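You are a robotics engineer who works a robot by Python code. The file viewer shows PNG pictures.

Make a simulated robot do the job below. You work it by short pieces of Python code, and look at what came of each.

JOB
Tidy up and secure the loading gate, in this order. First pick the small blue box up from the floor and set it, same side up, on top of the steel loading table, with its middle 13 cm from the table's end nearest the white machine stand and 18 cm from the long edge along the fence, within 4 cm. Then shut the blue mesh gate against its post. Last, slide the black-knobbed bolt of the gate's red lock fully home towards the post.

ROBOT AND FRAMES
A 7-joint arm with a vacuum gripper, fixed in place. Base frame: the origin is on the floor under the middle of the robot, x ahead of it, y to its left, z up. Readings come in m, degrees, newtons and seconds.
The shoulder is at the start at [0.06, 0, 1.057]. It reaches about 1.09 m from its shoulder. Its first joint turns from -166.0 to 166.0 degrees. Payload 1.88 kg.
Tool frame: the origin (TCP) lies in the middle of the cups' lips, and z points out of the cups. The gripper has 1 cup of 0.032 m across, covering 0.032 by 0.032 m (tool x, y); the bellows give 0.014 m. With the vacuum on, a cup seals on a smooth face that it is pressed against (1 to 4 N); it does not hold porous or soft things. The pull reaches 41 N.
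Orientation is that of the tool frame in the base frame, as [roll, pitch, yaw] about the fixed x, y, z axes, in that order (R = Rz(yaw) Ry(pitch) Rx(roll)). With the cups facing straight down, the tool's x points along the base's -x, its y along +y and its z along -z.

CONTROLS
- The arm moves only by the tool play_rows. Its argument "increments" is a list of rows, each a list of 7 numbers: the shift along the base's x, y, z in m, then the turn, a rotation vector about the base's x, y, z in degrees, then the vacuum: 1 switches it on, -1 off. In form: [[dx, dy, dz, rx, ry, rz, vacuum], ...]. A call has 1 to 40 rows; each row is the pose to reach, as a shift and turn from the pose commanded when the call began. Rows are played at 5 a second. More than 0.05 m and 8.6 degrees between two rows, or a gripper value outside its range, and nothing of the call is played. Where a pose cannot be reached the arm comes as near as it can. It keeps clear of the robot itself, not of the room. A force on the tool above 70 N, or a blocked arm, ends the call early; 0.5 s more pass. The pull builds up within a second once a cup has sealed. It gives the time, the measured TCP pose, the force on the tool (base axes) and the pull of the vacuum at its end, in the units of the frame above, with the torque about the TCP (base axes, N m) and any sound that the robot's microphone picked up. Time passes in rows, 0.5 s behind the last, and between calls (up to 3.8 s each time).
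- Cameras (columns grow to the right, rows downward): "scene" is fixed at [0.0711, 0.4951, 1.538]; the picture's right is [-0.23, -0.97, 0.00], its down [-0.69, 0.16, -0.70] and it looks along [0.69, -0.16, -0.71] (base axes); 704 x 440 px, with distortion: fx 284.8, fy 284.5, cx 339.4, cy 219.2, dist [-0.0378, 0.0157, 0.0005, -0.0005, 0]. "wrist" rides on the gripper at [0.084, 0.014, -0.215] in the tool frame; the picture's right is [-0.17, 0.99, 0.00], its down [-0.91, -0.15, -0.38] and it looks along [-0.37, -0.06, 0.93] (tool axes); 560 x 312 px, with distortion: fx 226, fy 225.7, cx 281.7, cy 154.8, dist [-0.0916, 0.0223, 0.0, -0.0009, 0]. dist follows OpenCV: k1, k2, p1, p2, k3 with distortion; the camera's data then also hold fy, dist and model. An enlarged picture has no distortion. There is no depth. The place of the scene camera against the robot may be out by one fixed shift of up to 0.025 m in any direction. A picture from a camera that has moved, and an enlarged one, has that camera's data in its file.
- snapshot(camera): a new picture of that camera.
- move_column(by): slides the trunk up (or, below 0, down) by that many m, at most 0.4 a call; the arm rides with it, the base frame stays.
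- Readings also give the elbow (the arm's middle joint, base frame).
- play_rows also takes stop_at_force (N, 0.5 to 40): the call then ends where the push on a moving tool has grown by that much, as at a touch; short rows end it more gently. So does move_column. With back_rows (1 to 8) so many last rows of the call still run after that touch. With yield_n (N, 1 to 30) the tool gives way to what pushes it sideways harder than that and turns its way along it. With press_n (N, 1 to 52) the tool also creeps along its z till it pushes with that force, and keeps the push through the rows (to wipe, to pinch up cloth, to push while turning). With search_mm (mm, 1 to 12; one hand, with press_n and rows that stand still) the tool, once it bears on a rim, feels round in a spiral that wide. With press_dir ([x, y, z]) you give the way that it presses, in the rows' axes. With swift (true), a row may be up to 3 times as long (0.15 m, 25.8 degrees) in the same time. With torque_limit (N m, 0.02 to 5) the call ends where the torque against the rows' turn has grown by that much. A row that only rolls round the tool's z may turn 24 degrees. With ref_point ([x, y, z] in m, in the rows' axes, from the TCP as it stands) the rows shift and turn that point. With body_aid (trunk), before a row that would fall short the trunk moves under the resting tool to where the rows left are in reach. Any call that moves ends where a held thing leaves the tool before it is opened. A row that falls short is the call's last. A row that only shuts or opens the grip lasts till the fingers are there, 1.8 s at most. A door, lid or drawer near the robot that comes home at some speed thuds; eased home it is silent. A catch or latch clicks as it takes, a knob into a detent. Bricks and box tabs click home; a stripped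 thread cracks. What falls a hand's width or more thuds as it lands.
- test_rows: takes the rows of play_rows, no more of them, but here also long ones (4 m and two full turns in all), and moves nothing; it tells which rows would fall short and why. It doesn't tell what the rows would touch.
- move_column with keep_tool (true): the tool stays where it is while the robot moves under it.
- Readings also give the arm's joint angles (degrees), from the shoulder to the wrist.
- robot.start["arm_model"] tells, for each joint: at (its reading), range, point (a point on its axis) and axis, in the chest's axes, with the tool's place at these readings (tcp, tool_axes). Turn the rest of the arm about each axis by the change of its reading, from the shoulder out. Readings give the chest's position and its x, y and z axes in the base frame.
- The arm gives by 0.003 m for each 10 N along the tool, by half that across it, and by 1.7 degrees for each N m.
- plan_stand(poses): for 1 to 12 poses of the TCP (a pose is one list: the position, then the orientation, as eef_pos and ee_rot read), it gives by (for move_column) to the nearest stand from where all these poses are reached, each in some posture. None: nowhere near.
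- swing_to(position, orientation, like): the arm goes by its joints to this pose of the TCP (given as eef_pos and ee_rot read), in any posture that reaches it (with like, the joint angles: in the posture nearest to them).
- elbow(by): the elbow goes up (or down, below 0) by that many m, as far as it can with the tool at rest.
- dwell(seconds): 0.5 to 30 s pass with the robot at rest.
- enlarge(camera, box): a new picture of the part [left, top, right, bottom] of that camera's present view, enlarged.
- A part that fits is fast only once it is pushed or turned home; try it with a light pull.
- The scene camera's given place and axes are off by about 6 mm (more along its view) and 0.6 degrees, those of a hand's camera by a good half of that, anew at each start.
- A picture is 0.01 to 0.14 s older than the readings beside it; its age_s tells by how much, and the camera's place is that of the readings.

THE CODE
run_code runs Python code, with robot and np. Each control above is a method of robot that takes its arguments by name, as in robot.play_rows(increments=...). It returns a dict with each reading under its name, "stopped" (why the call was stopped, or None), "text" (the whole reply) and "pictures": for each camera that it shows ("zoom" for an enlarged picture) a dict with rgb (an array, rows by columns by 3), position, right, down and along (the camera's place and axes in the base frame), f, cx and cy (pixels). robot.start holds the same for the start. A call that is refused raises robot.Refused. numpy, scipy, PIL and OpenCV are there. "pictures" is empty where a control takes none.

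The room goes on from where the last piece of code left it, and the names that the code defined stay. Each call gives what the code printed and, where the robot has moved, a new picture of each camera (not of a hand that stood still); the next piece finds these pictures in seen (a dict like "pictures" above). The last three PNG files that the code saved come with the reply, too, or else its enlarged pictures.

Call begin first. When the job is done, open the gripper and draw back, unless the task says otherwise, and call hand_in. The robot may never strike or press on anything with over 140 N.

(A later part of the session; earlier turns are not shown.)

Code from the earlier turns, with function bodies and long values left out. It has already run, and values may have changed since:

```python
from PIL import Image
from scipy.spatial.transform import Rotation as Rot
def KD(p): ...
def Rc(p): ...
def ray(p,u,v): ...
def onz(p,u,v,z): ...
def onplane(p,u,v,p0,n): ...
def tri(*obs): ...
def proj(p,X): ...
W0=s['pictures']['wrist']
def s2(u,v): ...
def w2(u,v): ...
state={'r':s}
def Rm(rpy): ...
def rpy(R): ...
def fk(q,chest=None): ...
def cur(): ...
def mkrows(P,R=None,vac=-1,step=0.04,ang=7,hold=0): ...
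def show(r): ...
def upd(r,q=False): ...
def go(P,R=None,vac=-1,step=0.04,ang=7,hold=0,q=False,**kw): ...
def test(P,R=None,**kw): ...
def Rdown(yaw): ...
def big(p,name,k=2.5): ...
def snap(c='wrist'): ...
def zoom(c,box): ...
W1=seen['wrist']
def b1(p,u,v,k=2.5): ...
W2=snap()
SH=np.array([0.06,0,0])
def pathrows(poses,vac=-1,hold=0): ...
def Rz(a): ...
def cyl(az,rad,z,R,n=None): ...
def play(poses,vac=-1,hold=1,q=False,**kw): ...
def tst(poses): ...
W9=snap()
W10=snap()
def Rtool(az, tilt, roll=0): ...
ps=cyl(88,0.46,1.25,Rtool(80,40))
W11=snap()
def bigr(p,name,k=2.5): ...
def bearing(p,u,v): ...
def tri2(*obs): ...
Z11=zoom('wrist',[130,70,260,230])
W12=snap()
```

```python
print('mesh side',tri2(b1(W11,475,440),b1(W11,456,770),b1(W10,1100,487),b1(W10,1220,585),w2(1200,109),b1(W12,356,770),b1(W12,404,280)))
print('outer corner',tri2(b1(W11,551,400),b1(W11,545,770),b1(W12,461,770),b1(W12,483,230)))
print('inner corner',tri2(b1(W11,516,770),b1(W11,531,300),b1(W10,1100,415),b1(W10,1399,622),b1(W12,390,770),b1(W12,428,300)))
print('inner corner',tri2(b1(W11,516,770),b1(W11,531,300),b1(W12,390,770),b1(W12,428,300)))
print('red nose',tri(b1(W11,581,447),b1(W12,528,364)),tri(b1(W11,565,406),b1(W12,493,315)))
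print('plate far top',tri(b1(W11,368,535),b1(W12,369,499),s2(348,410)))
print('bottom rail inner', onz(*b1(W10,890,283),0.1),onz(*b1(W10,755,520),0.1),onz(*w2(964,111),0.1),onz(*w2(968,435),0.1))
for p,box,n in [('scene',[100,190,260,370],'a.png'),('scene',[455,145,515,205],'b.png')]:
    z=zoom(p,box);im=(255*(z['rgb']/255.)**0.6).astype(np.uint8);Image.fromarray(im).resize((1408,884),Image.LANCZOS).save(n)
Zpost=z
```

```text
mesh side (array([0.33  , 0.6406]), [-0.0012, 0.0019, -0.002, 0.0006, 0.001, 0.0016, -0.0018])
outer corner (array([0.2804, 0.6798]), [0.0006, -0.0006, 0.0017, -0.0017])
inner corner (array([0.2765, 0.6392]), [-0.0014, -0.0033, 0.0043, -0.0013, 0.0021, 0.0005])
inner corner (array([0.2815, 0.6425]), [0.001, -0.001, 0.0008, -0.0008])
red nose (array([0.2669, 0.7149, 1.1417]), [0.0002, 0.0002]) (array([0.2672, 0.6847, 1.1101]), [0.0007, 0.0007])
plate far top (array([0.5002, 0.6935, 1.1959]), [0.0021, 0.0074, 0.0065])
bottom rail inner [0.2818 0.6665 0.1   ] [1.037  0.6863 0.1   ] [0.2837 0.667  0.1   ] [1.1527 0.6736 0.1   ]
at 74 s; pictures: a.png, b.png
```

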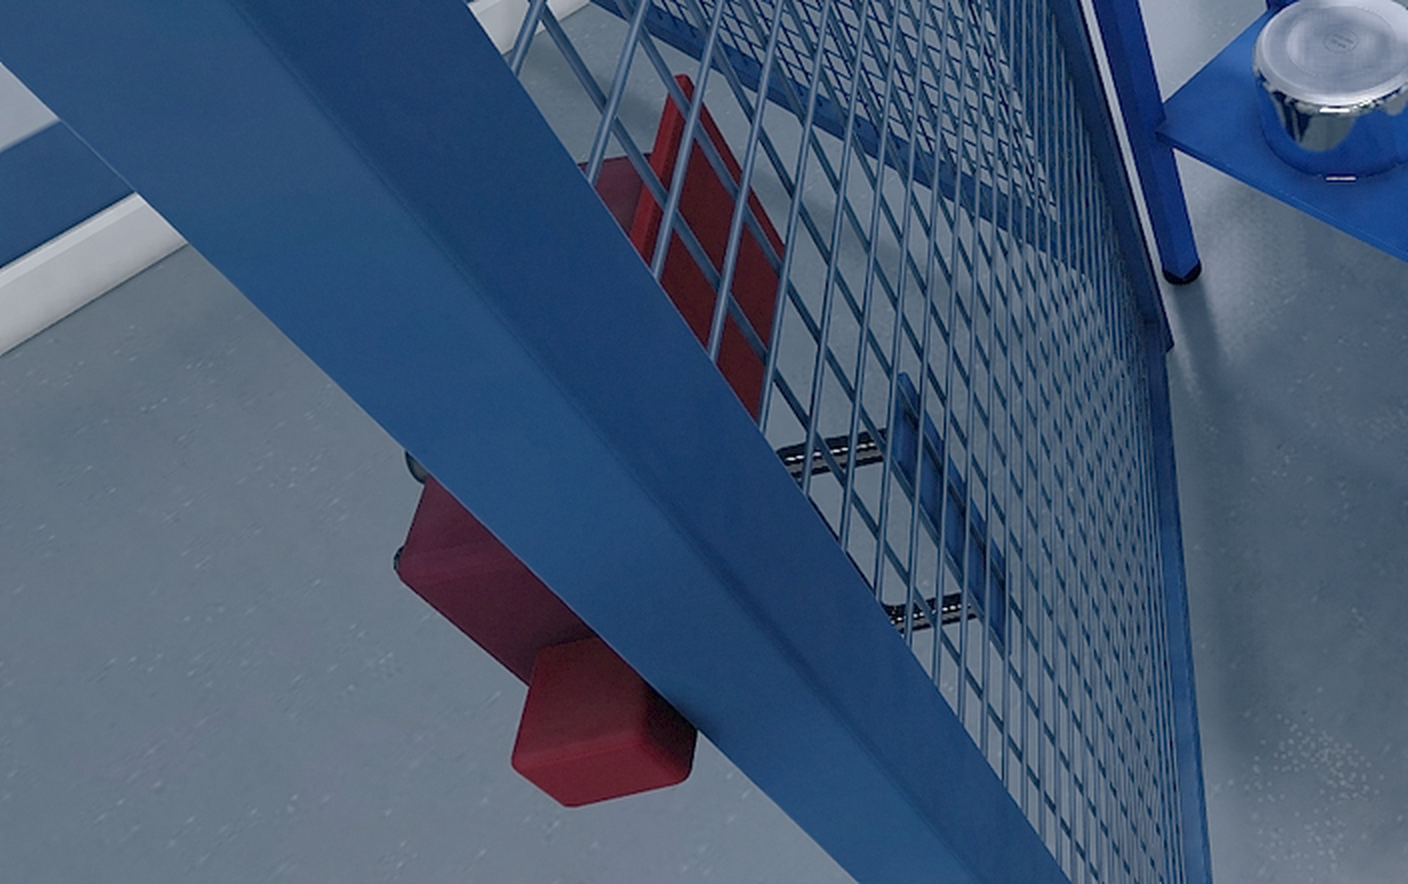

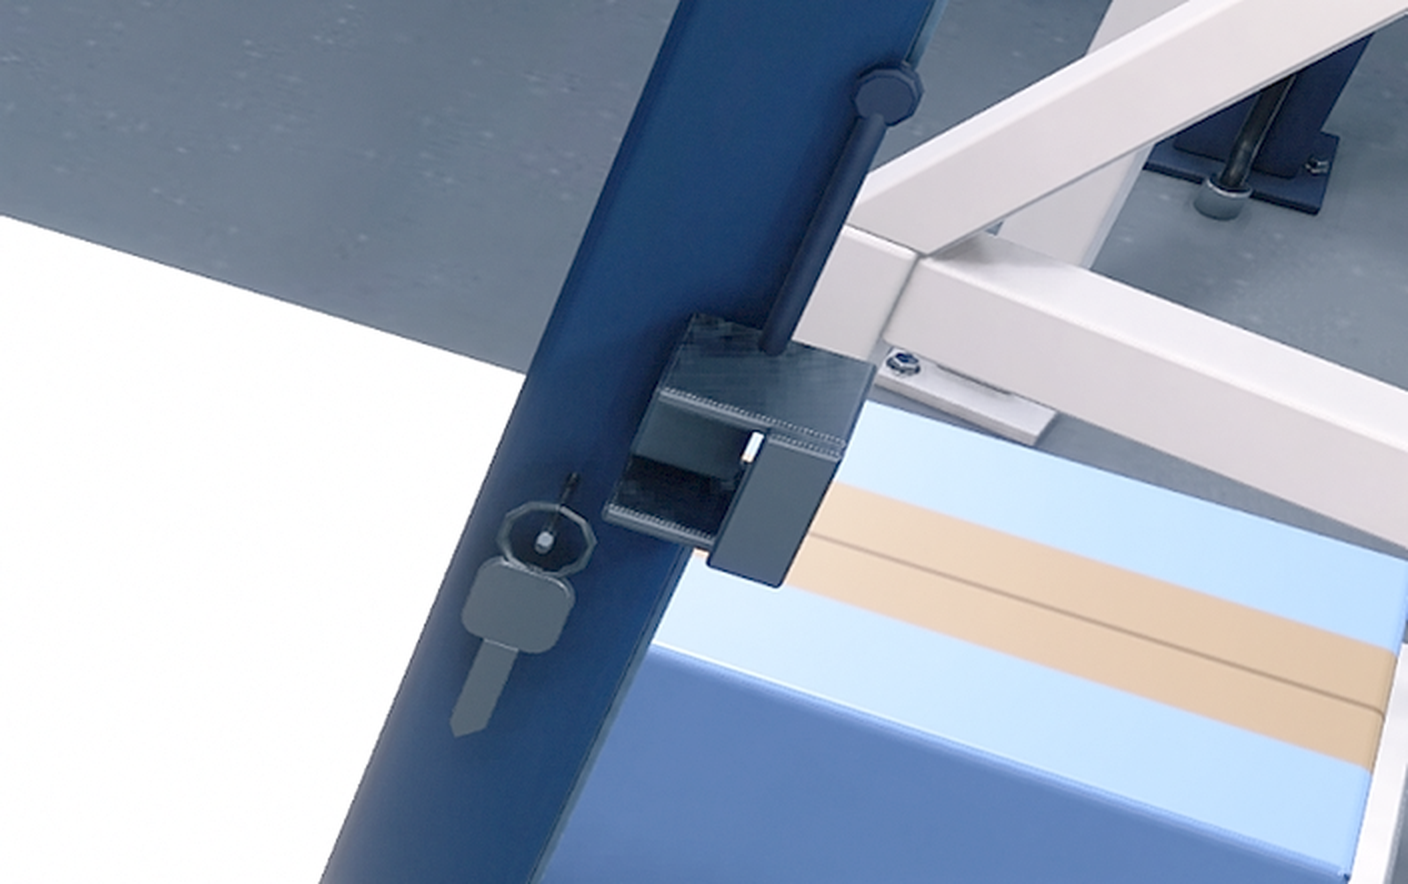

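```python
print('hinge foot',tri(b1(W11,203,78),w2(948,450),b1(W9,1148,284)), onz(*b1(W11,203,78),0),onz(*b1(W9,1148,284),0),onz(*b1(W9,1155,266),0),onz(*b1(W12,320,117),0))
print('rail end',tri(b1(W11,215,122),w2(985,452),b1(W9,1195,262)))
for z in (0.14,0.19): print(z,[onz(*a,z)[:2] for a in [w2(964,111),w2(968,435),b1(W9,1035,2),b1(W9,1168,262),b1(W10,890,283),b1(W10,752,522),b1(W11,392,3),b1(W11,225,88)]])
# post edges
print('post A',tri2(b1(W9,1215,625),b1(W9,975,400),b1(W1,1399,212),b1(W1,900,176),b1(W2,1399,18)))
print('post B',tri2(b1(W9,1399,585),b1(W9,1100,397),b1(W1,1399,80),b1(W1,1000,123),b1(W2,1085,5),b1(W10,0,770),b1(W10,420,395)))
print('post C',tri2(b1(W10,160,779),b1(W10,455,442),b1(W9,1399,548),b1(W9,1160,408)))
def zz(p,u,v,k=2): return (p,(u+.5)/k-.5,(v+.5)/k-.5)
print('keeper',tri(zz(Zpost,845,445),b1(W9,1075,340),b1(W1,1267,35)))
im=[Image.fromarray((255*(p['rgb']/255.)**0.55).astype(np.uint8)) for p in (W9,W0,W11)]
im[0].crop((400,70,560,190)).resize((1280,960),Image.LANCZOS).save('a.png')
im[2].crop((0,0,160,120)).resize((1280,960),Image.LANCZOS).save('b.png')
z=zoom('scene',[200,60,330,300]);Image.fromarray((255*(z['rgb']/255.)**0.6).astype(np.uint8)).resize((1408,884),Image.LANCZOS).save('c.png')
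```

```text
hinge foot (array([1.2443, 0.649 , 0.0121]), [0.0013, 0.002, 0.0014]) [1.2541 0.6513 0.    ] [1.251  0.6558 0.    ] [ 1.2171  0.6925 -0.    ] [1.2481 0.6505 0.    ]
rail end (array([1.1531, 0.6766, 0.1935]), [0.0018, 0.0062, 0.0063])
0.14 [array([0.2843, 0.6495]), array([1.129 , 0.6559]), array([0.4409, 0.6459]), array([1.1381, 0.648 ]), array([0.2805, 0.6511]), array([1.0232, 0.6659]), array([0.6558, 0.6465]), array([1.108 , 0.6453])]
0.19 [array([0.2851, 0.6276]), array([1.0995, 0.6338]), array([0.4343, 0.6177]), array([1.105 , 0.6198]), array([0.2789, 0.6319]), array([0.9935, 0.6462]), array([0.6299, 0.6308]), array([1.0636, 0.6297])]
post A (array([ 0.5884, -0.0336]), [-0.0011, 0.0, 0.0034, -0.0009, -0.0016])
post B (array([ 0.521 , -0.0002]), [0.0048, 0.0061, -0.003, 0.0003, -0.0059, 0.0006, -0.0063])
post C (array([0.5556, 0.0341]), [-0.0004, 0.0004, -0.0013, 0.0013])
keeper (array([0.499 , 0.0175, 1.132 ]), [0.0175, 0.0074, 0.0108])
at 74 s; pictures: a.png, b.png, c.png
```

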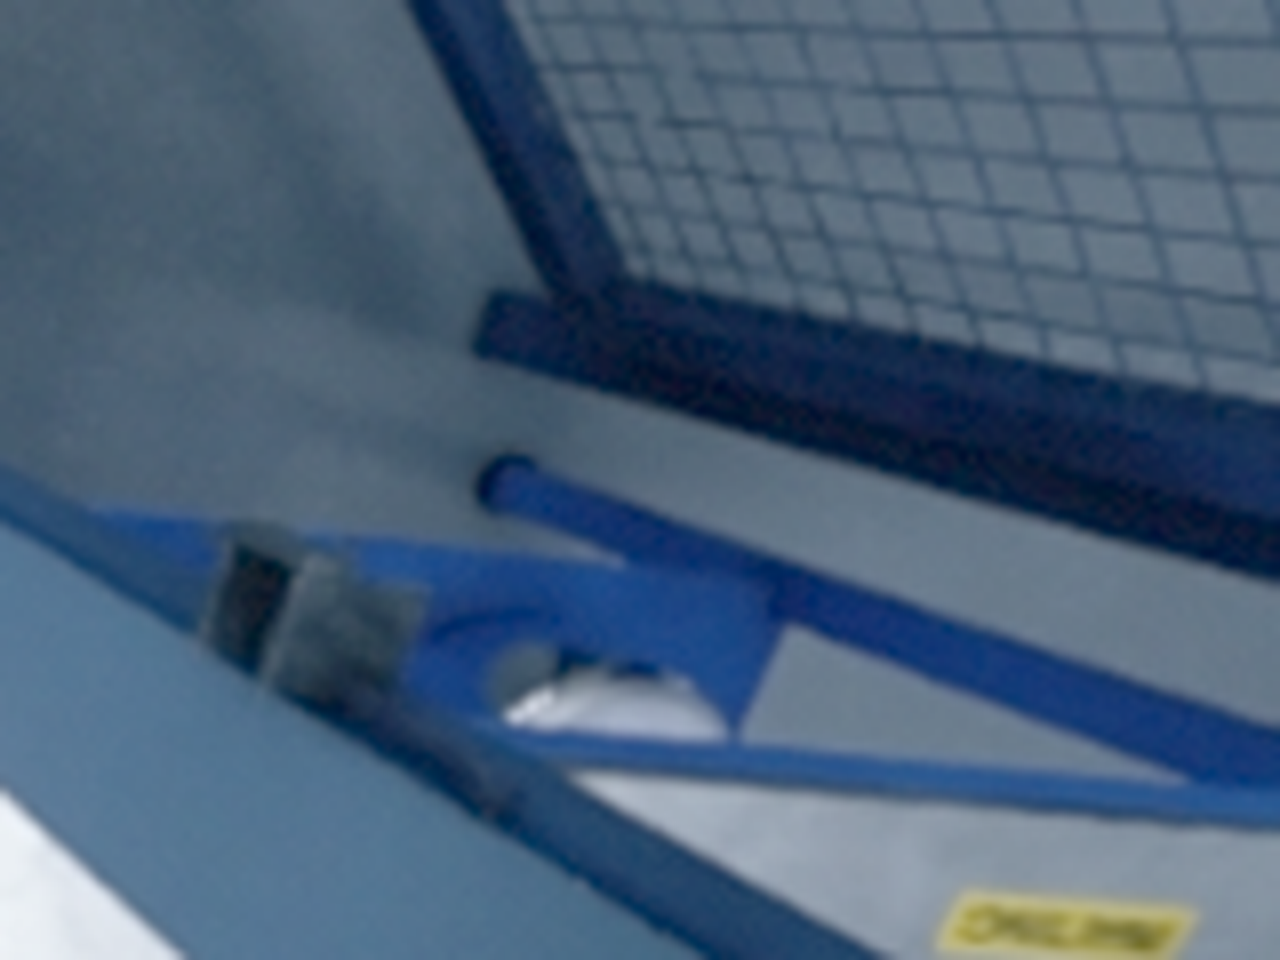

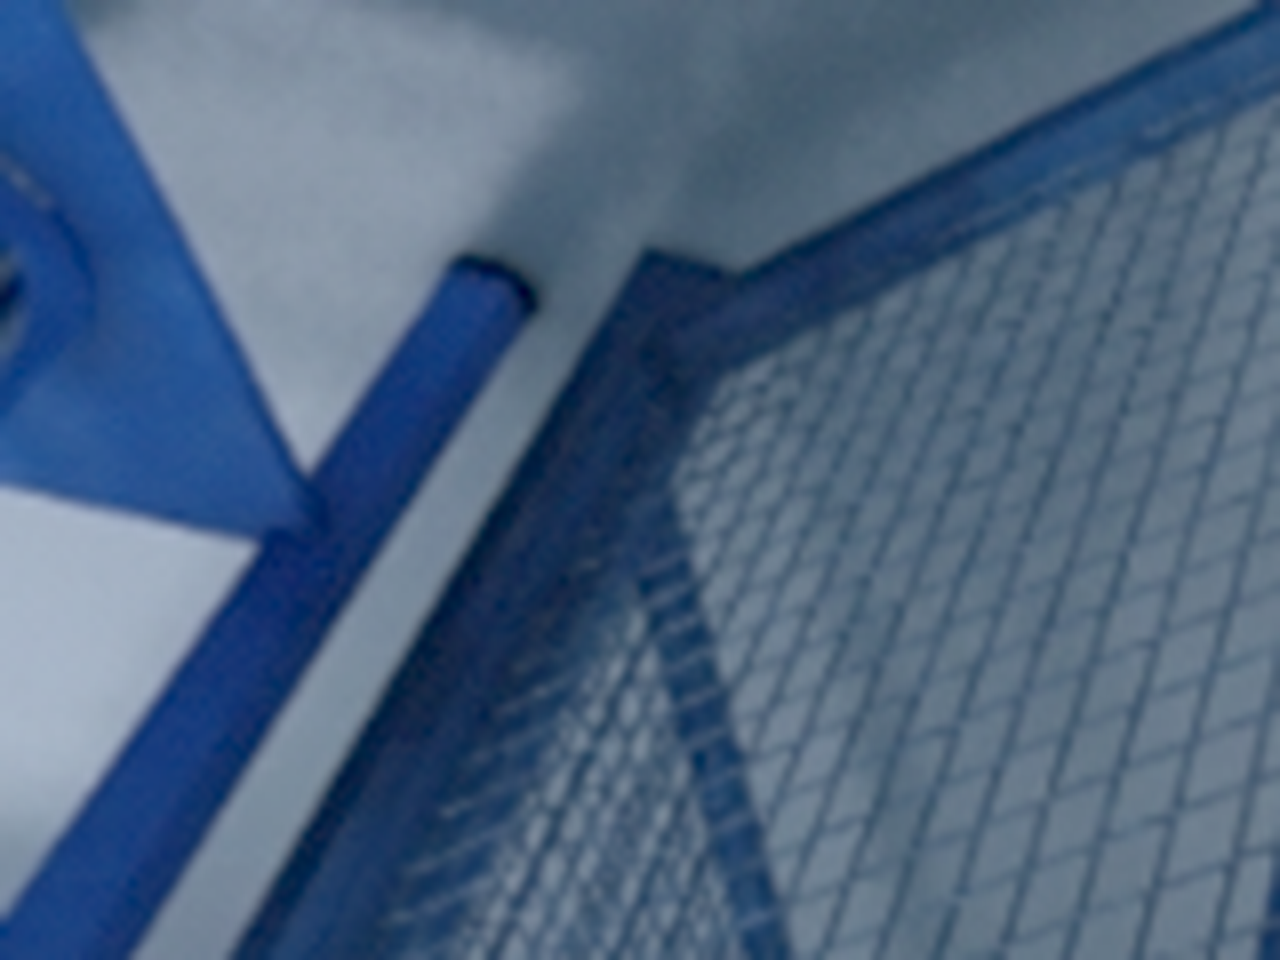

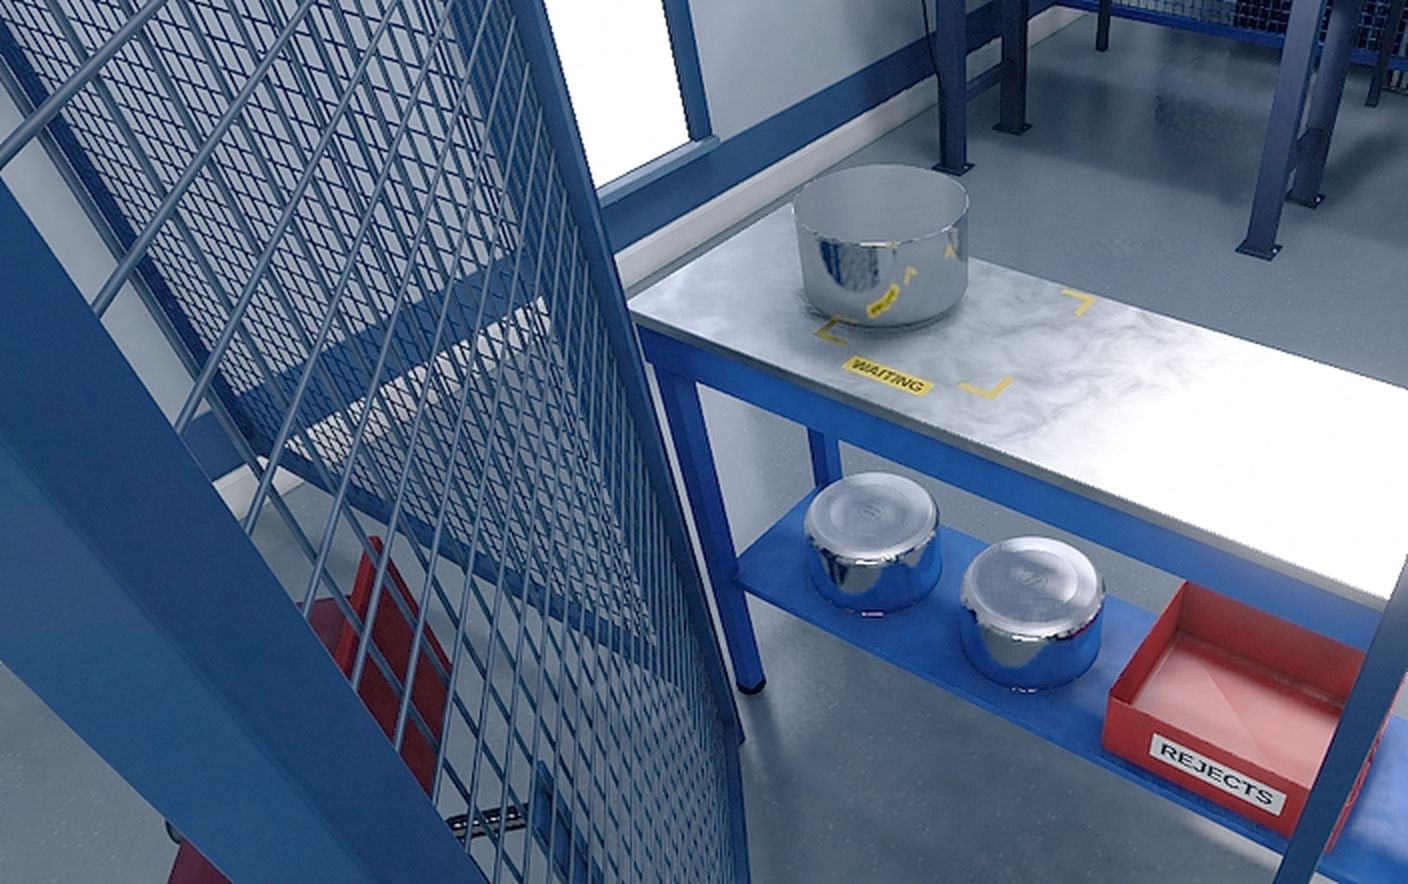

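```python
r=play(cyl(85,0.48,1.28,Rtool(82,45)),hold=1)
H=np.array([1.18,0.665,0])
def lin(P,R,p0=None,R0=None,step=0.035,ang=6):
    if p0 is None: p0,R0=cur()
    d=np.array(P,float)-p0;rv=Rot.from_matrix(R@R0.T).as_rotvec()
    n=int(max(1,np.ceil(np.linalg.norm(d)/step),np.ceil(np.degrees(np.linalg.norm(rv))/ang)))
    return [(p0+d*k/n,Rot.from_rotvec(rv*k/n).as_matrix()@R0) for k in range(1,n+1)]
def arc(P,R,angs,H):
    return [(H+Rz(a)@(np.array(P)-H),Rz(a)@R) for a in angs]
for roll in (0,60,-60,120,-120):
    Rg=Rtool(90.3,90,roll)
    ps=lin([0.305,0.56,1.33],Rg,ang=8)
    ps+=lin([0.305,0.641,1.33],Rg,*ps[-1])
    ps+=arc([0.305,0.641,1.33],Rg,np.arange(2,17,2),H)
    print(roll,len(ps));tst(ps)
```

```text
{'stopped': None, 'clock': 76.5, 'eef_pos': [0.1015, 0.4787, 1.2794], 'ee_rot': [179.9, 44.9, -98.1], 'contact_force': [0.0, 0.3, 0.6], 'moment': [-0.01, -0.01, -0.03], 'pull': 0.1, 'joint angles': [-87.2, -31.3, 15.3, 109.9, -18.1, 48.2, -4.7], 'elbow': [0.0547, -0.1226, 1.4867], 'trunk travel left (down, up)': [-0.556, 0.034]}
["joints allow a turn about the tool's z of: [170.0, -170.0]"]
0 18
every row is in reach
60 20
every row is in reach
-60 21
would fall short: row 10, 11, 12, 13, 14, 15, 16, 17, 18, 19, 20, 21 (row 10: the arm would meet the robot's body; short by 0.016 m and 5.0 degrees; another posture of the arm reaches the last pose; with body_aid the robot looks for a place from which the rows are in reach)
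120 27
every row is in reach
-120 28
every row is in reach
at 77 s; pictures: scene, wrist
```

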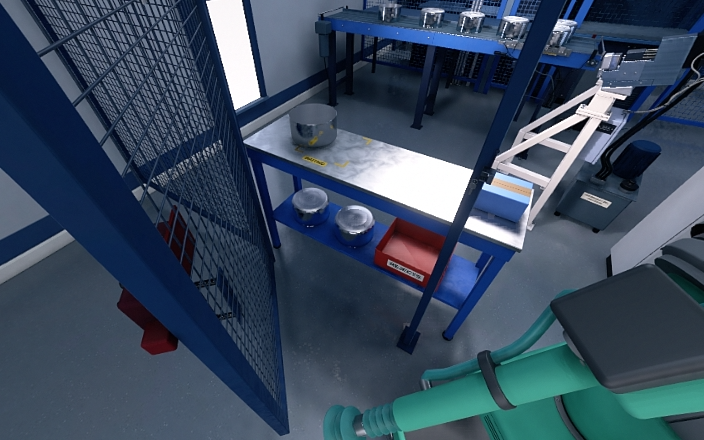

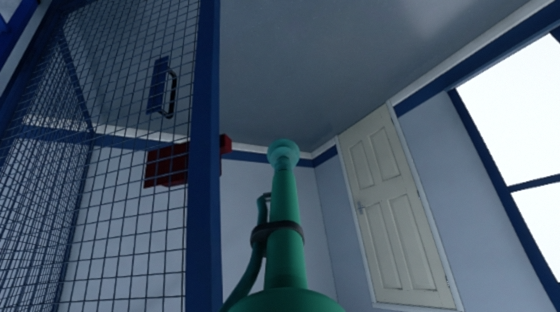

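```python
Rg=Rtool(90.3,90,0)
r=play(lin([0.305,0.56,1.33],Rg,step=0.025,ang=4),hold=2)
W13=snap();Image.fromarray((255*(W13['rgb']/255.)**0.6).astype(np.uint8)).resize((1400,780),Image.LANCZOS).save('b.png')
```

```text
{'stopped': None, 'clock': 79.7, 'eef_pos': [0.3069, 0.559, 1.3293], 'ee_rot': [-0.2, 89.9, 90.0], 'contact_force': [-1.2, 0.6, -0.8], 'moment': [0.0, 0.0, 0.03], 'pull': 0.1, 'joint angles': [-45.6, -42.4, 65.9, 86.9, 94.6, 56.2, -132.9], 'elbow': [0.0467, -0.0136, 1.4268], 'trunk travel left (down, up)': [-0.556, 0.034]}
['mean force: [0.02, 0.22, 0.54]', "joints allow a turn about the tool's z of: [320.0, 0.0]"]
at 80 s; pictures: scene, wrist, b.png
```

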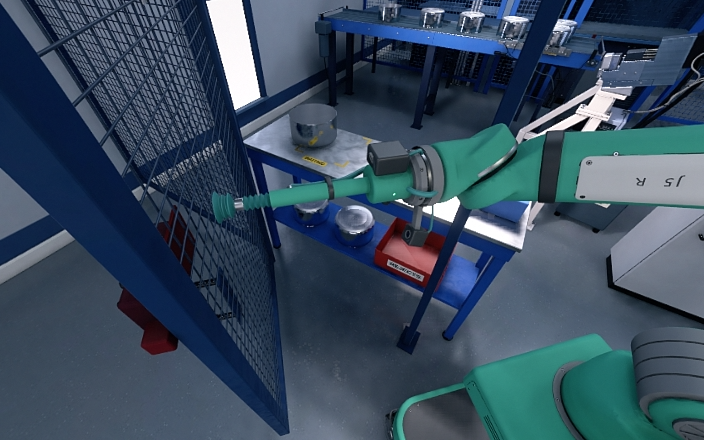

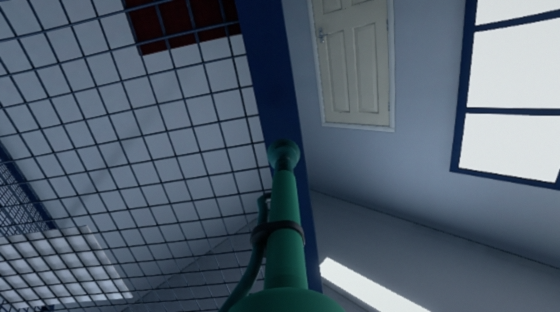

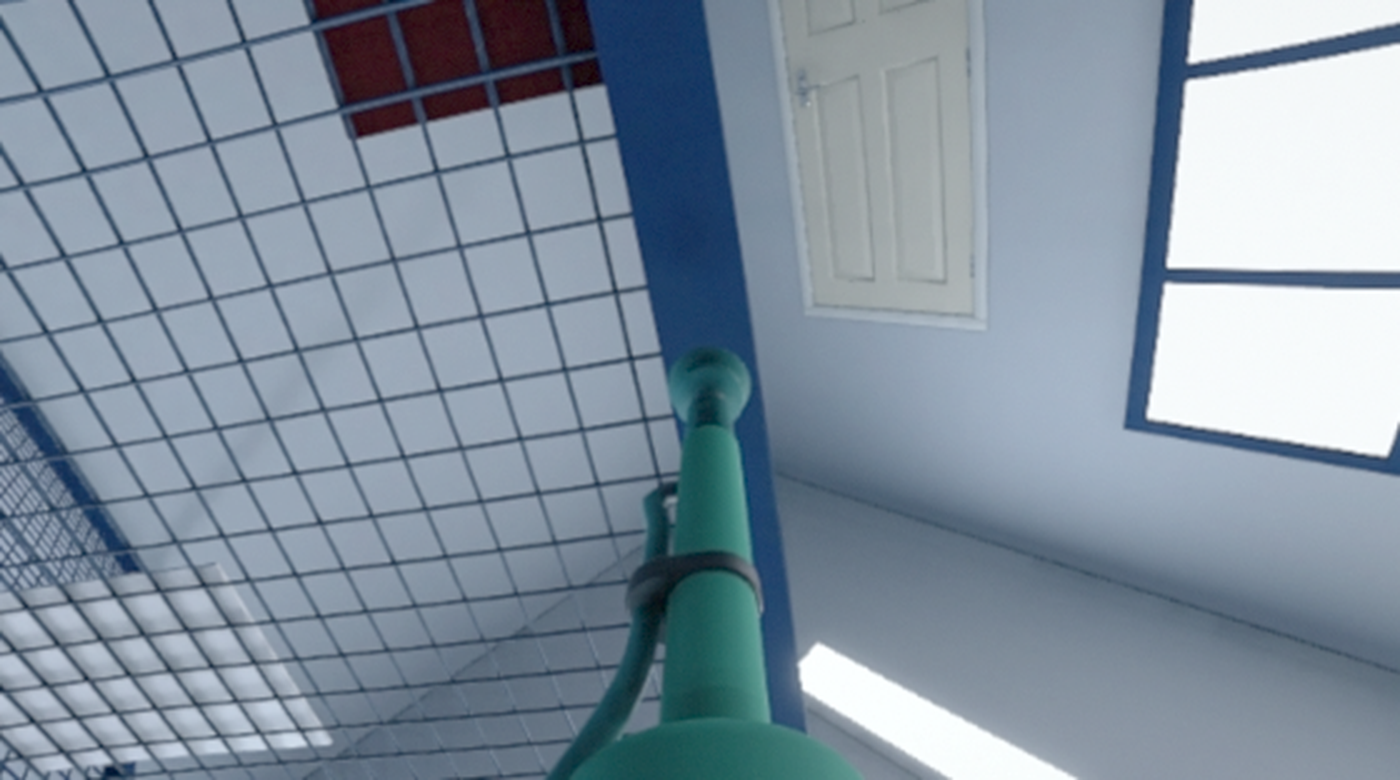

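```python
for uv in [(651,300),(745,300),(603,85),(717,85)]:
    print(onplane(*b1(W13,*uv),[0,0.641,0],[0,1,0]))
xs=np.mean([onplane(*b1(W13,*uv),[0,0.641,0],[0,1,0])[0] for uv in [(651,300),(745,300),(603,85),(717,85)]])
print(xs)
r=go([xs,0.62,1.33],Rg,step=0.015,hold=2)
r=go([xs,0.655,1.33],None,vac=1,step=0.002,stop_at_force=4)
r=upd(robot.dwell(seconds=1.0))
```

```text
[0.3297 0.641  1.307 ]
[0.2804 0.641  1.3152]
[0.3318 0.641  1.2006]
[0.2785 0.641  1.2097]
0.30508255061277556
{'stopped': None, 'clock': 81.2, 'eef_pos': [0.3034, 0.6216, 1.3302], 'ee_rot': [175.2, 89.9, -94.5], 'contact_force': [-0.4, 0.1, -0.3], 'moment': [-0.01, -0.02, 0.02], 'pull': 0.1, 'joint angles': [-52.0, -34.2, 65.8, 78.4, 100.4, 49.4, -133.3], 'elbow': [0.0747, 0.0185, 1.4255], 'trunk travel left (down, up)': [-0.556, 0.034]}
['mean force: [0.23, 0.18, 0.11]', "joints allow a turn about the tool's z of: [320.0, -50.0]"]
{'stopped': "stopped in row 9: the force on the tool changed by as much as was asked; the commanded pose now lies on the row's line, as far along as the tool got", 'clock': 83.4, 'eef_pos': [0.305, 0.6329, 1.331], 'ee_rot': [-168.6, 90.0, -78.3], 'contact_force': [-1.2, 0.3, -0.1], 'moment': [0.02, -0.01, 0.04], 'pull': 40.6, 'joint angles': [-53.1, -32.0, 65.7, 76.2, 101.4, 48.3, -133.5], 'elbow': [0.0823, 0.0296, 1.4232], 'trunk travel left (down, up)': [-0.556, 0.034]}
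["joints allow a turn about the tool's z of: [320.0, -50.0]", "stopped in row 9: the force on the tool changed by as much as was asked; the commanded pose now lies on the row's line, as far along as the tool got"]
{'stopped': None, 'clock': 84.4, 'eef_pos': [0.305, 0.633, 1.331], 'ee_rot': [16.4, 90.0, 106.9], 'contact_force': [-0.6, -0.3, -0.1], 'moment': [0.0, -0.05, 0.05], 'pull': 41.2, 'joint angles': [-53.1, -32.0, 65.7, 76.2, 101.4, 48.3, -133.5], 'elbow': [0.0823, 0.0296, 1.4232], 'trunk travel left (down, up)': [-0.556, 0.034]}
['mean force: [-0.2, -0.18, -0.35]']
at 84 s; pictures: scene, wrist
```

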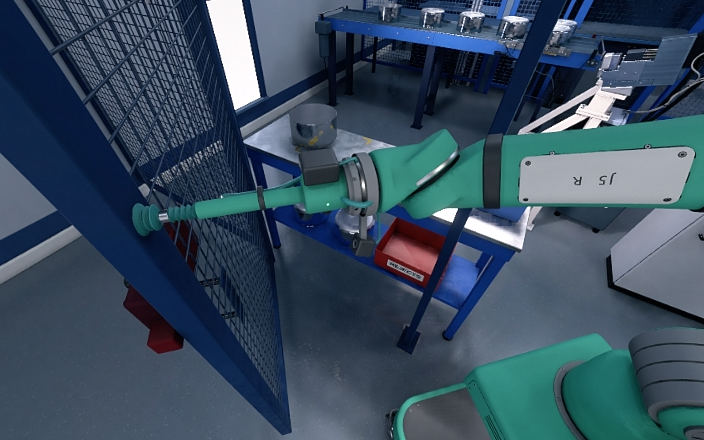

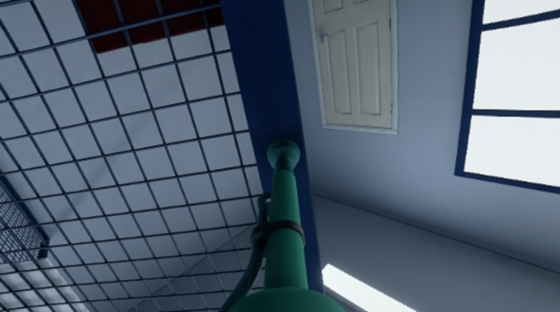

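```python
def swing(deg,vac=1,stepdeg=0.4,hold=3,**kw):
    p,R=cur();n=int(np.ceil(abs(deg)/stepdeg))
    t=np.linspace(0,1,n+1)[1:]
    return play(arc(p,R,deg*t,H),vac=vac,hold=hold,q=True,**kw)
log=[]
for i in range(3):
    r=swing(3)
    p,R=cur();log.append((p,R))
    print(r['stopped'],p,'az',np.degrees(np.arctan2(R[1,2],R[0,2])),'F tool',R.T@np.array(r['mean force']),r['moment'],r['pull'],r['joint angles'])
    if r['pull']<30 or np.linalg.norm(r['mean force'])>12: break
```

```text
None [0.309  0.5878 1.3304] az 93.30000531755996 F tool [ 0.2396 -2.492  -0.3845] [0.0, -0.03, 0.06] 40.3 [-47.0, -35.9, 65.7, 80.5, 92.9, 57.9, -132.6]
None [0.3164 0.5402 1.3303] az 96.30000669997061 F tool [-0.0005 -5.2457 -0.2371] [-0.02, 0.05, 0.05] 41.0 [-39.8, -38.7, 65.9, 83.2, 84.0, 69.1, -133.1]
Traceback (most recent call last):
  File "code28", line 10, in <module>
    print(r['stopped'],p,'az',np.degrees(np.arctan2(R[1,2],R[0,2])),'F tool',R.T@np.array(r['mean force']),r['moment'],r['pull'],r['joint angles'])
                                                                                          ~^^^^^^^^^^^^^^
KeyError: 'mean force'
at 90 s; pictures: scene, wrist
```

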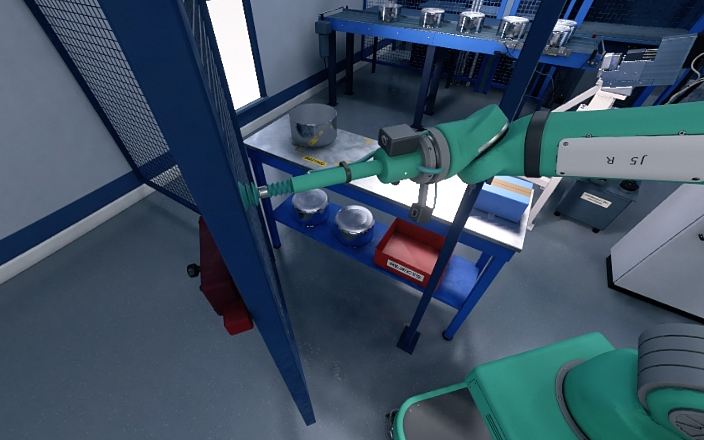

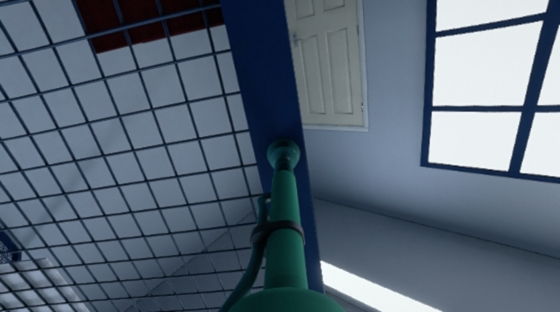

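```python
print(state['r']['text'])
r=upd(robot.dwell(seconds=1.0));p,R=cur();print(R.T@np.array(r['mean force']),np.degrees(np.arctan2(R[1,2],R[0,2])))
```

```text
clock: 90.0
eef_pos: [0.3174, 0.5343, 1.3296]
ee_rot: [-5.3, 89.8, 91.5]
contact_force: [4.6, 2.0, 0.3]
moment: [-0.02, 0.01, -0.01]
pull: 40.7
joint angles: [-38.6, -38.7, 66.1, 83.8, 83.0, 71.3, -134.3]
elbow: [0.0606, 0.0005, 1.4307]
joints allow a turn about the tool's z of: [320.0, 0.0]
trunk travel left (down, up): [-0.562, 0.028]
chest position: [0.0017, -0.0024, 1.1172]
chest axes: [[1.0, 0.0001, -0.0008], [-0.0001, 1.0, 0.0017], [0.0008, -0.0017, 1.0]]
stops so far: 1
stopped in row 3: the arm was blocked (hand on something outside); the commanded pose is now the measured one
{'stopped': None, 'clock': 91.0, 'eef_pos': [0.3174, 0.5339, 1.3296], 'ee_rot': [-5.1, 89.8, 91.7], 'contact_force': [4.7, 0.8, 0.5], 'moment': [-0.03, 0.04, -0.01], 'pull': 41.0, 'joint angles': [-38.5, -38.8, 66.1, 83.8, 82.9, 71.4, -134.3], 'elbow': [0.0606, 0.0005, 1.4307], 'trunk travel left (down, up)': [-0.562, 0.028]}
['mean force: [4.67, 0.95, 0.08]', 'stops so far: 1']
[-0.0772 -4.7497  0.3906] 96.80003090727315
at 91 s; pictures: scene, wrist
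```

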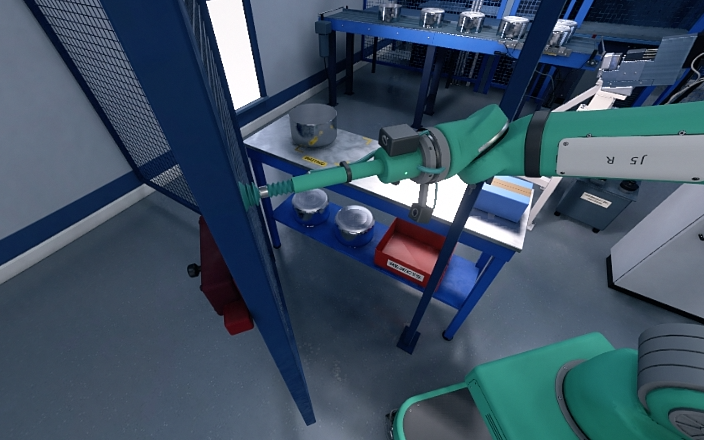

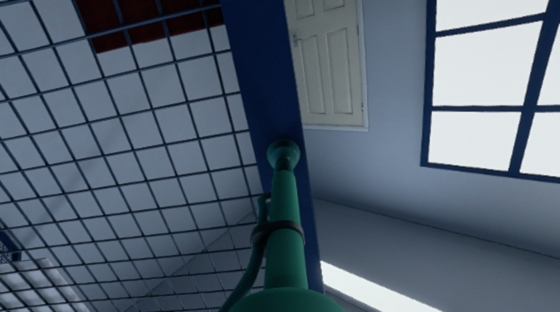

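```python
H=np.array([1.18,0.68,0])
p,R=cur()
tst(arc(p,R,np.arange(1,9,1.0),H))
print(fk(state['r']['joint angles'])[2])
rad=(H-p)*[1,1,0];rad/=np.linalg.norm(rad)
r=go(p+0.001*rad,None,vac=1,hold=3)
r=swing(1.0,stepdeg=0.25);show(r)
```

```text
every row is in reach
[[ 0.0617 -0.0028  0.9447]
 [ 0.0617 -0.0029  1.1177]
 [-0.0355 -0.0803  1.2722]
 [ 0.0632 -0.0019  1.4303]
 [ 0.1636  0.0781  1.423 ]
 [ 0.3535  0.2291  1.3294]
 [ 0.3452  0.2986  1.3296]]
{'stopped': None, 'clock': 91.9, 'eef_pos': [0.3174, 0.5338, 1.3296], 'ee_rot': [-4.7, 89.8, 92.1], 'contact_force': [2.2, -0.3, 0.3], 'moment': [-0.02, -0.01, 0.01], 'pull': 40.4, 'joint angles': [-38.5, -38.7, 66.1, 83.7, 82.9, 71.4, -134.3], 'elbow': [0.0586, 0.0013, 1.4315], 'trunk travel left (down, up)': [-0.562, 0.028]}
['mean force: [2.41, 0.87, -0.23]', "joints allow a turn about the tool's z of: [320.0, 0.0]", 'stops so far: 1']
{'stopped': 'stopped in row 3: the arm was blocked (hand on something outside); the commanded pose is now the measured one', 'clock': 92.9, 'eef_pos': [0.3175, 0.5292, 1.3305], 'ee_rot': [-5.8, 89.8, 91.5], 'contact_force': [0.4, 0.8, 0.1], 'moment': [-0.04, 0.01, -0.05], 'pull': 40.5, 'joint angles': [-37.6, -38.6, 66.4, 84.1, 82.1, 73.2, -135.4], 'elbow': [0.0651, 0.0039, 1.4334], 'trunk travel left (down, up)': [-0.567, 0.023]}
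["joints allow a turn about the tool's z of: [320.0, 0.0]", 'stops so far: 2', 'stopped in row 3: the arm was blocked (hand on something outside); the commanded pose is now the measured one']
at 93 s; pictures: scene, wrist
```

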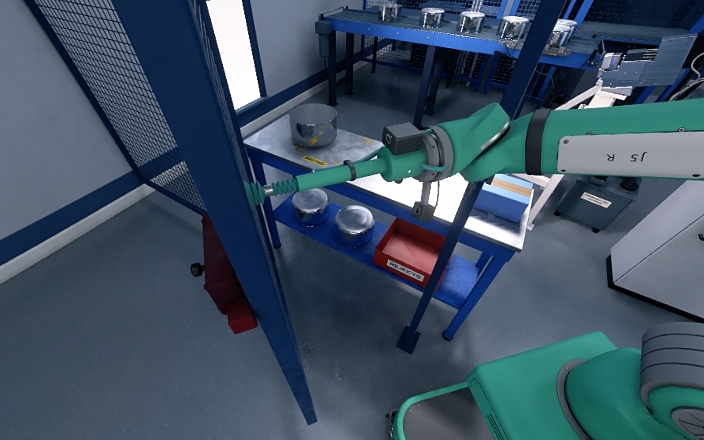

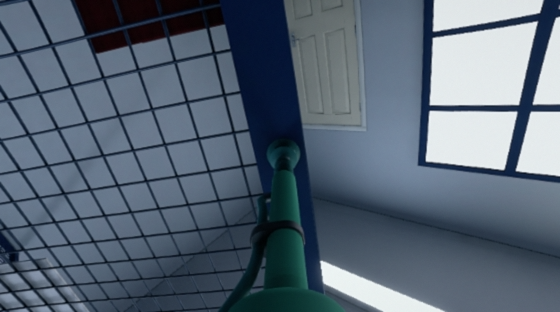

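```python
z=zoom('scene',[360,80,600,240]);Image.fromarray(z['rgb']).resize((1408,884),Image.LANCZOS).save('a.png')
r=upd(robot.play_rows(increments=[[0,0,0,0,0,0,-1]]*6))
p,R=cur();Pg=p.copy();Rg=R.copy()
r=go(p-0.04*R[:,2],None,step=0.008,hold=2)
```

```text
{'stopped': None, 'clock': 94.5, 'eef_pos': [0.3172, 0.53, 1.3297], 'ee_rot': [-8.1, 89.7, 89.3], 'contact_force': [0.7, -0.5, -0.2], 'moment': [-0.03, 0.02, -0.01], 'pull': 0.1, 'joint angles': [-37.4, -38.8, 66.4, 84.2, 82.0, 73.5, -135.5], 'elbow': [0.0609, 0.0026, 1.435], 'trunk travel left (down, up)': [-0.567, 0.023]}
['mean force: [0.12, 0.0, -0.05]', "joints allow a turn about the tool's z of: [320.0, 0.0]", 'stops so far: 2']
{'stopped': 'stopped in row 1: the arm was blocked (hand on something outside); the commanded pose is now the measured one', 'clock': 95.6, 'eef_pos': [0.3171, 0.53, 1.3297], 'ee_rot': [-7.0, 89.9, 90.3], 'contact_force': [-0.8, -0.1, 0.3], 'moment': [0.02, 0.0, 0.0], 'pull': 0.1, 'joint angles': [-37.4, -38.4, 67.0, 85.2, 82.8, 74.0, -137.8], 'elbow': [0.0662, 0.0045, 1.4474], 'trunk travel left (down, up)': [-0.578, 0.012]}
["joints allow a turn about the tool's z of: [320.0, 0.0]", 'stops so far: 3', 'stopped in row 1: the arm was blocked (hand on something outside); the commanded pose is now the measured one']
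at 96 s; pictures: scene, wrist, a.png
```

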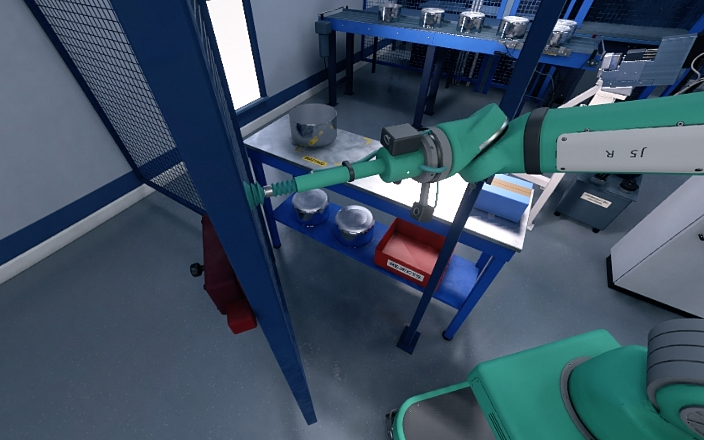

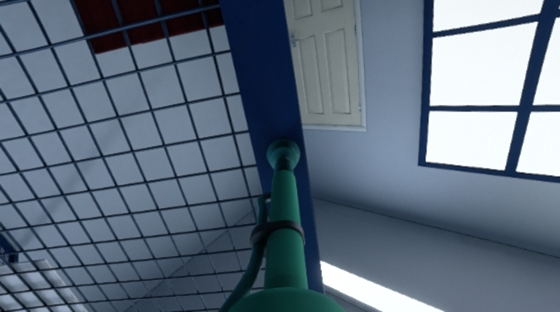

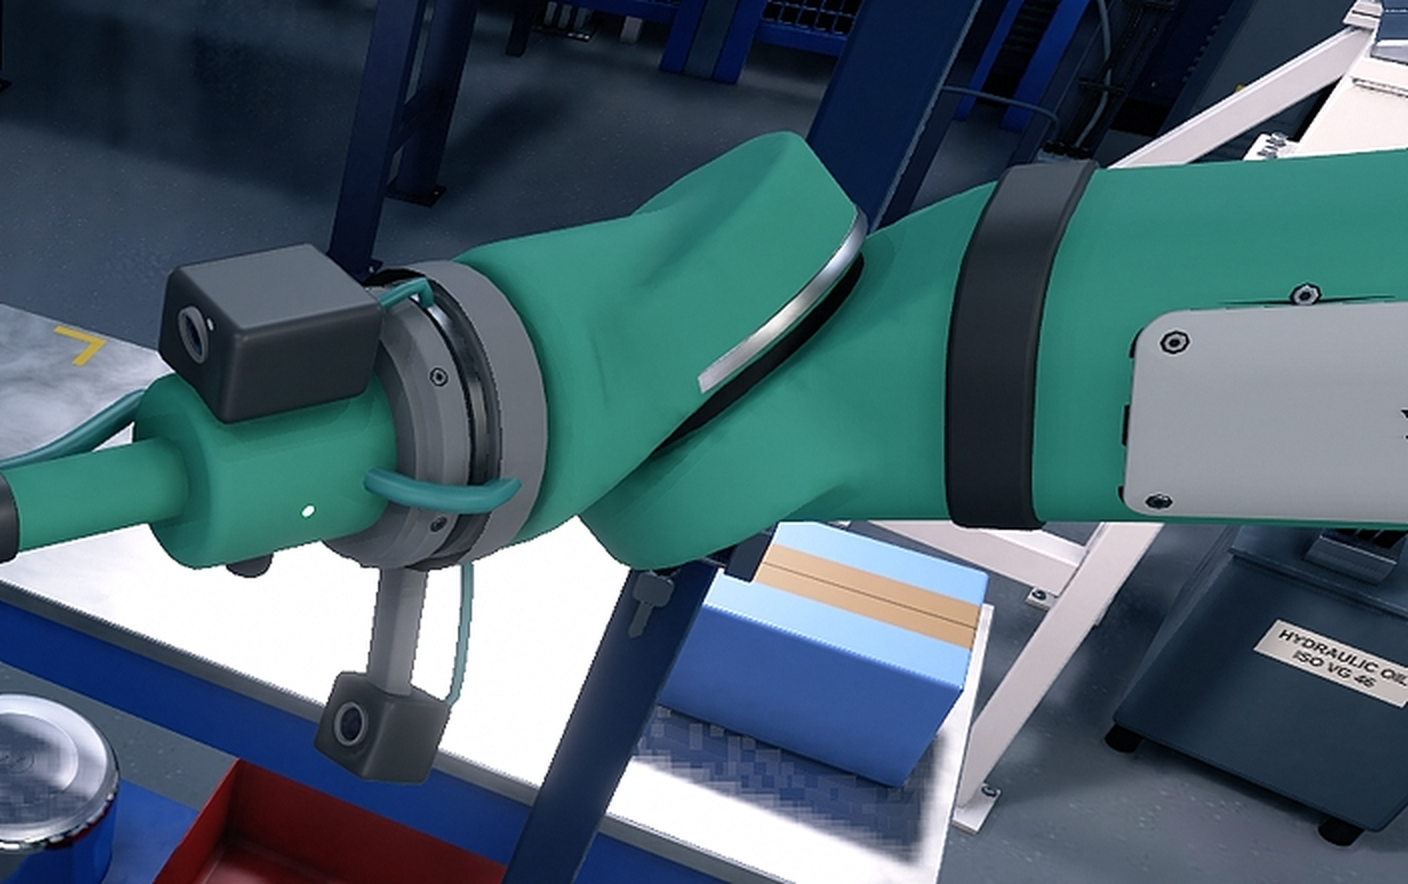

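```python
p,R=cur()
ps=[(p-R[:,2]*d,R@Rz(a)) for d,a in [(0.001,5),(0.003,11),(0.008,17),(0.015,23),(0.024,29),(0.033,35),(0.04,41),(0.04,47),(0.04,53),(0.04,60)]]
tst(ps)
r=play(ps,hold=2)
```

```text
every row is in reach
{'stopped': "stopped in row 7: the arm was blocked (arm near the robot's body); the commanded pose is now the measured one", 'clock': 97.3, 'eef_pos': [0.3192, 0.5092, 1.3299], 'ee_rot': [90.2, 62.1, -173.0], 'contact_force': [0.2, -0.3, 0.4], 'moment': [-0.01, -0.03, -0.02], 'pull': 0.0, 'joint angles': [-34.6, -37.4, 61.6, 91.3, 81.0, 76.9, -112.0], 'elbow': [0.0547, -0.0025, 1.4599], 'trunk travel left (down, up)': [-0.58, 0.01]}
["joints allow a turn about the tool's z of: [290.0, 0.0]", 'stops so far: 4', "stopped in row 7: the arm was blocked (arm near the robot's body); the commanded pose is now the measured one"]
at 97 s; pictures: scene, wrist
```

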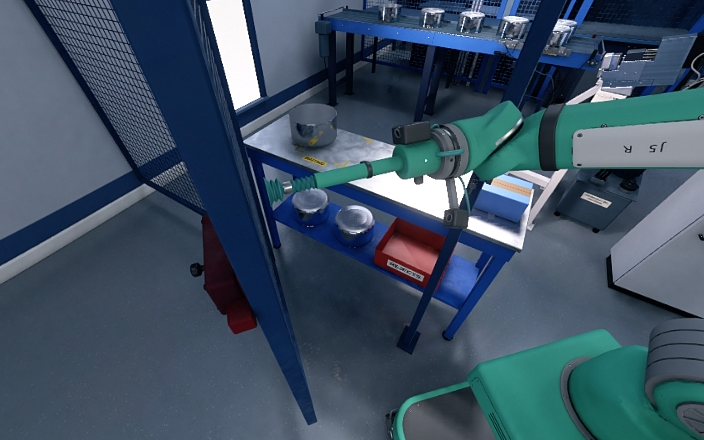

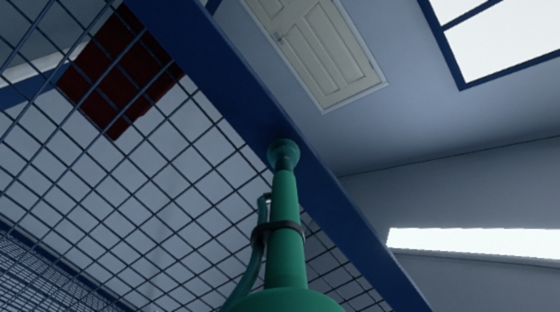

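```python
r=upd(robot.elbow(by=0.06))
print(r['text'])
```

```text
{'stopped': None, 'clock': 99.1, 'eef_pos': [0.3193, 0.5091, 1.3301], 'ee_rot': [90.1, 62.1, -173.0], 'contact_force': [-0.7, -1.6, -0.5], 'moment': [-0.01, 0.01, 0.01], 'pull': 0.0, 'joint angles': [-34.6, -37.4, 61.6, 91.3, 81.0, 76.9, -112.0], 'elbow': [0.0547, -0.0025, 1.4599], 'trunk travel left (down, up)': [-0.58, 0.01]}
['stops so far: 4']
clock: 99.1
eef_pos: [0.3193, 0.5091, 1.3301]
ee_rot: [90.1, 62.1, -173.0]
contact_force: [-0.7, -1.6, -0.5]
moment: [-0.01, 0.01, 0.01]
pull: 0.0
joint angles: [-34.6, -37.4, 61.6, 91.3, 81.0, 76.9, -112.0]
elbow: [0.0547, -0.0025, 1.4599]
trunk travel left (down, up): [-0.58, 0.01]
chest position: [0.0004, 0.0018, 1.1369]
chest axes: [[1.0, 0.0, 0.0001], [0.0, 1.0, -0.0006], [-0.0001, 0.0006, 1.0]]
stops so far: 4
at 99 s; pictures: scene, wrist
```

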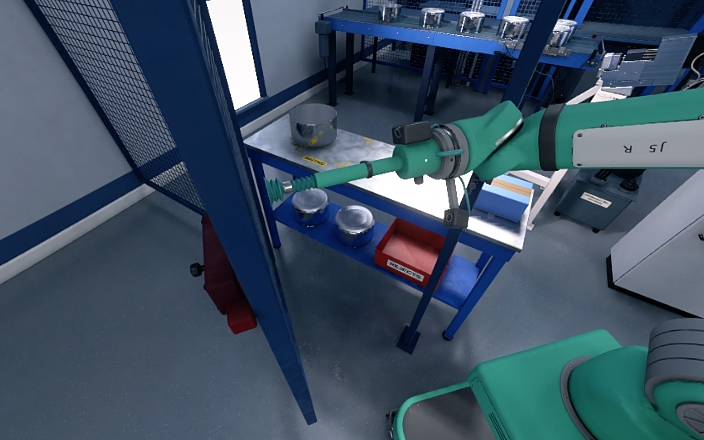

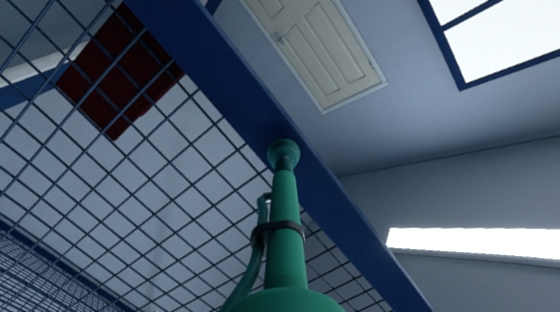

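```python
p,R=cur()
ps=lin(p+[0,0,-0.06],R,step=0.012);ps+=lin(p+[0,-0.01,-0.13],R,*ps[-1],step=0.015)
tst(ps)
r=play(ps,hold=2);print(r['chest position'])
```

```text
every row is in reach
{'stopped': None, 'clock': 101.8, 'eef_pos': [0.3187, 0.4983, 1.1996], 'ee_rot': [90.1, 62.1, -173.1], 'contact_force': [-0.4, 0.4, 0.0], 'moment': [0.0, 0.02, -0.01], 'pull': 0.0, 'joint angles': [-33.2, -34.5, 74.0, 92.8, 84.2, 84.0, -131.8], 'elbow': [0.098, 0.0218, 1.4277], 'trunk travel left (down, up)': [-0.58, 0.01]}
['mean force: [0.09, 0.41, -0.26]', "joints allow a turn about the tool's z of: [320.0, 0.0]", 'stops so far: 4']
[0.0004, 0.0018, 1.1369]
at 102 s; pictures: scene, wrist
```

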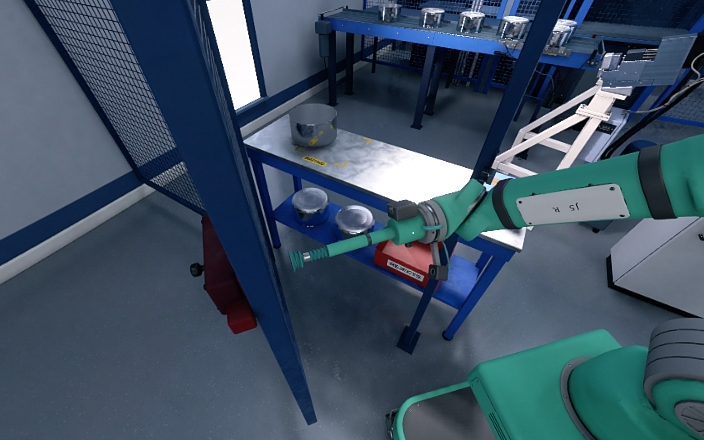

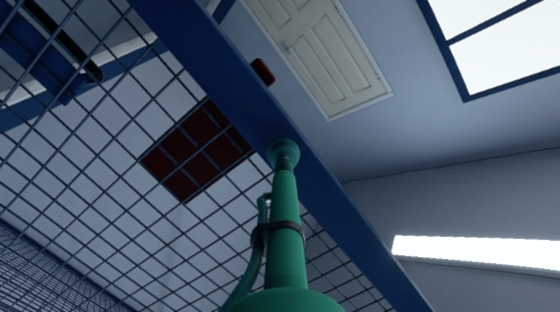

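```python
r=upd(robot.elbow(by=0.05))
print(r['text'])
```

```text
{'stopped': None, 'clock': 103.3, 'eef_pos': [0.3186, 0.4984, 1.1998], 'ee_rot': [90.1, 62.1, -173.0], 'contact_force': [0.4, 0.4, -0.4], 'moment': [-0.01, -0.01, -0.02], 'pull': 0.1, 'joint angles': [-33.2, -34.6, 74.0, 92.8, 84.1, 84.0, -131.7], 'elbow': [0.0983, 0.0225, 1.4308], 'trunk travel left (down, up)': [-0.58, 0.01]}
['stops so far: 4']
clock: 103.3
eef_pos: [0.3186, 0.4984, 1.1998]
ee_rot: [90.1, 62.1, -173.0]
contact_force: [0.4, 0.4, -0.4]
moment: [-0.01, -0.01, -0.02]
pull: 0.1
joint angles: [-33.2, -34.6, 74.0, 92.8, 84.1, 84.0, -131.7]
elbow: [0.0983, 0.0225, 1.4308]
trunk travel left (down, up): [-0.58, 0.01]
chest position: [0.0004, 0.0018, 1.1369]
chest axes: [[1.0, 0.0, 0.0001], [0.0, 1.0, -0.0006], [-0.0001, 0.0006, 1.0]]
stops so far: 4
at 103 s; pictures: scene, wrist
```

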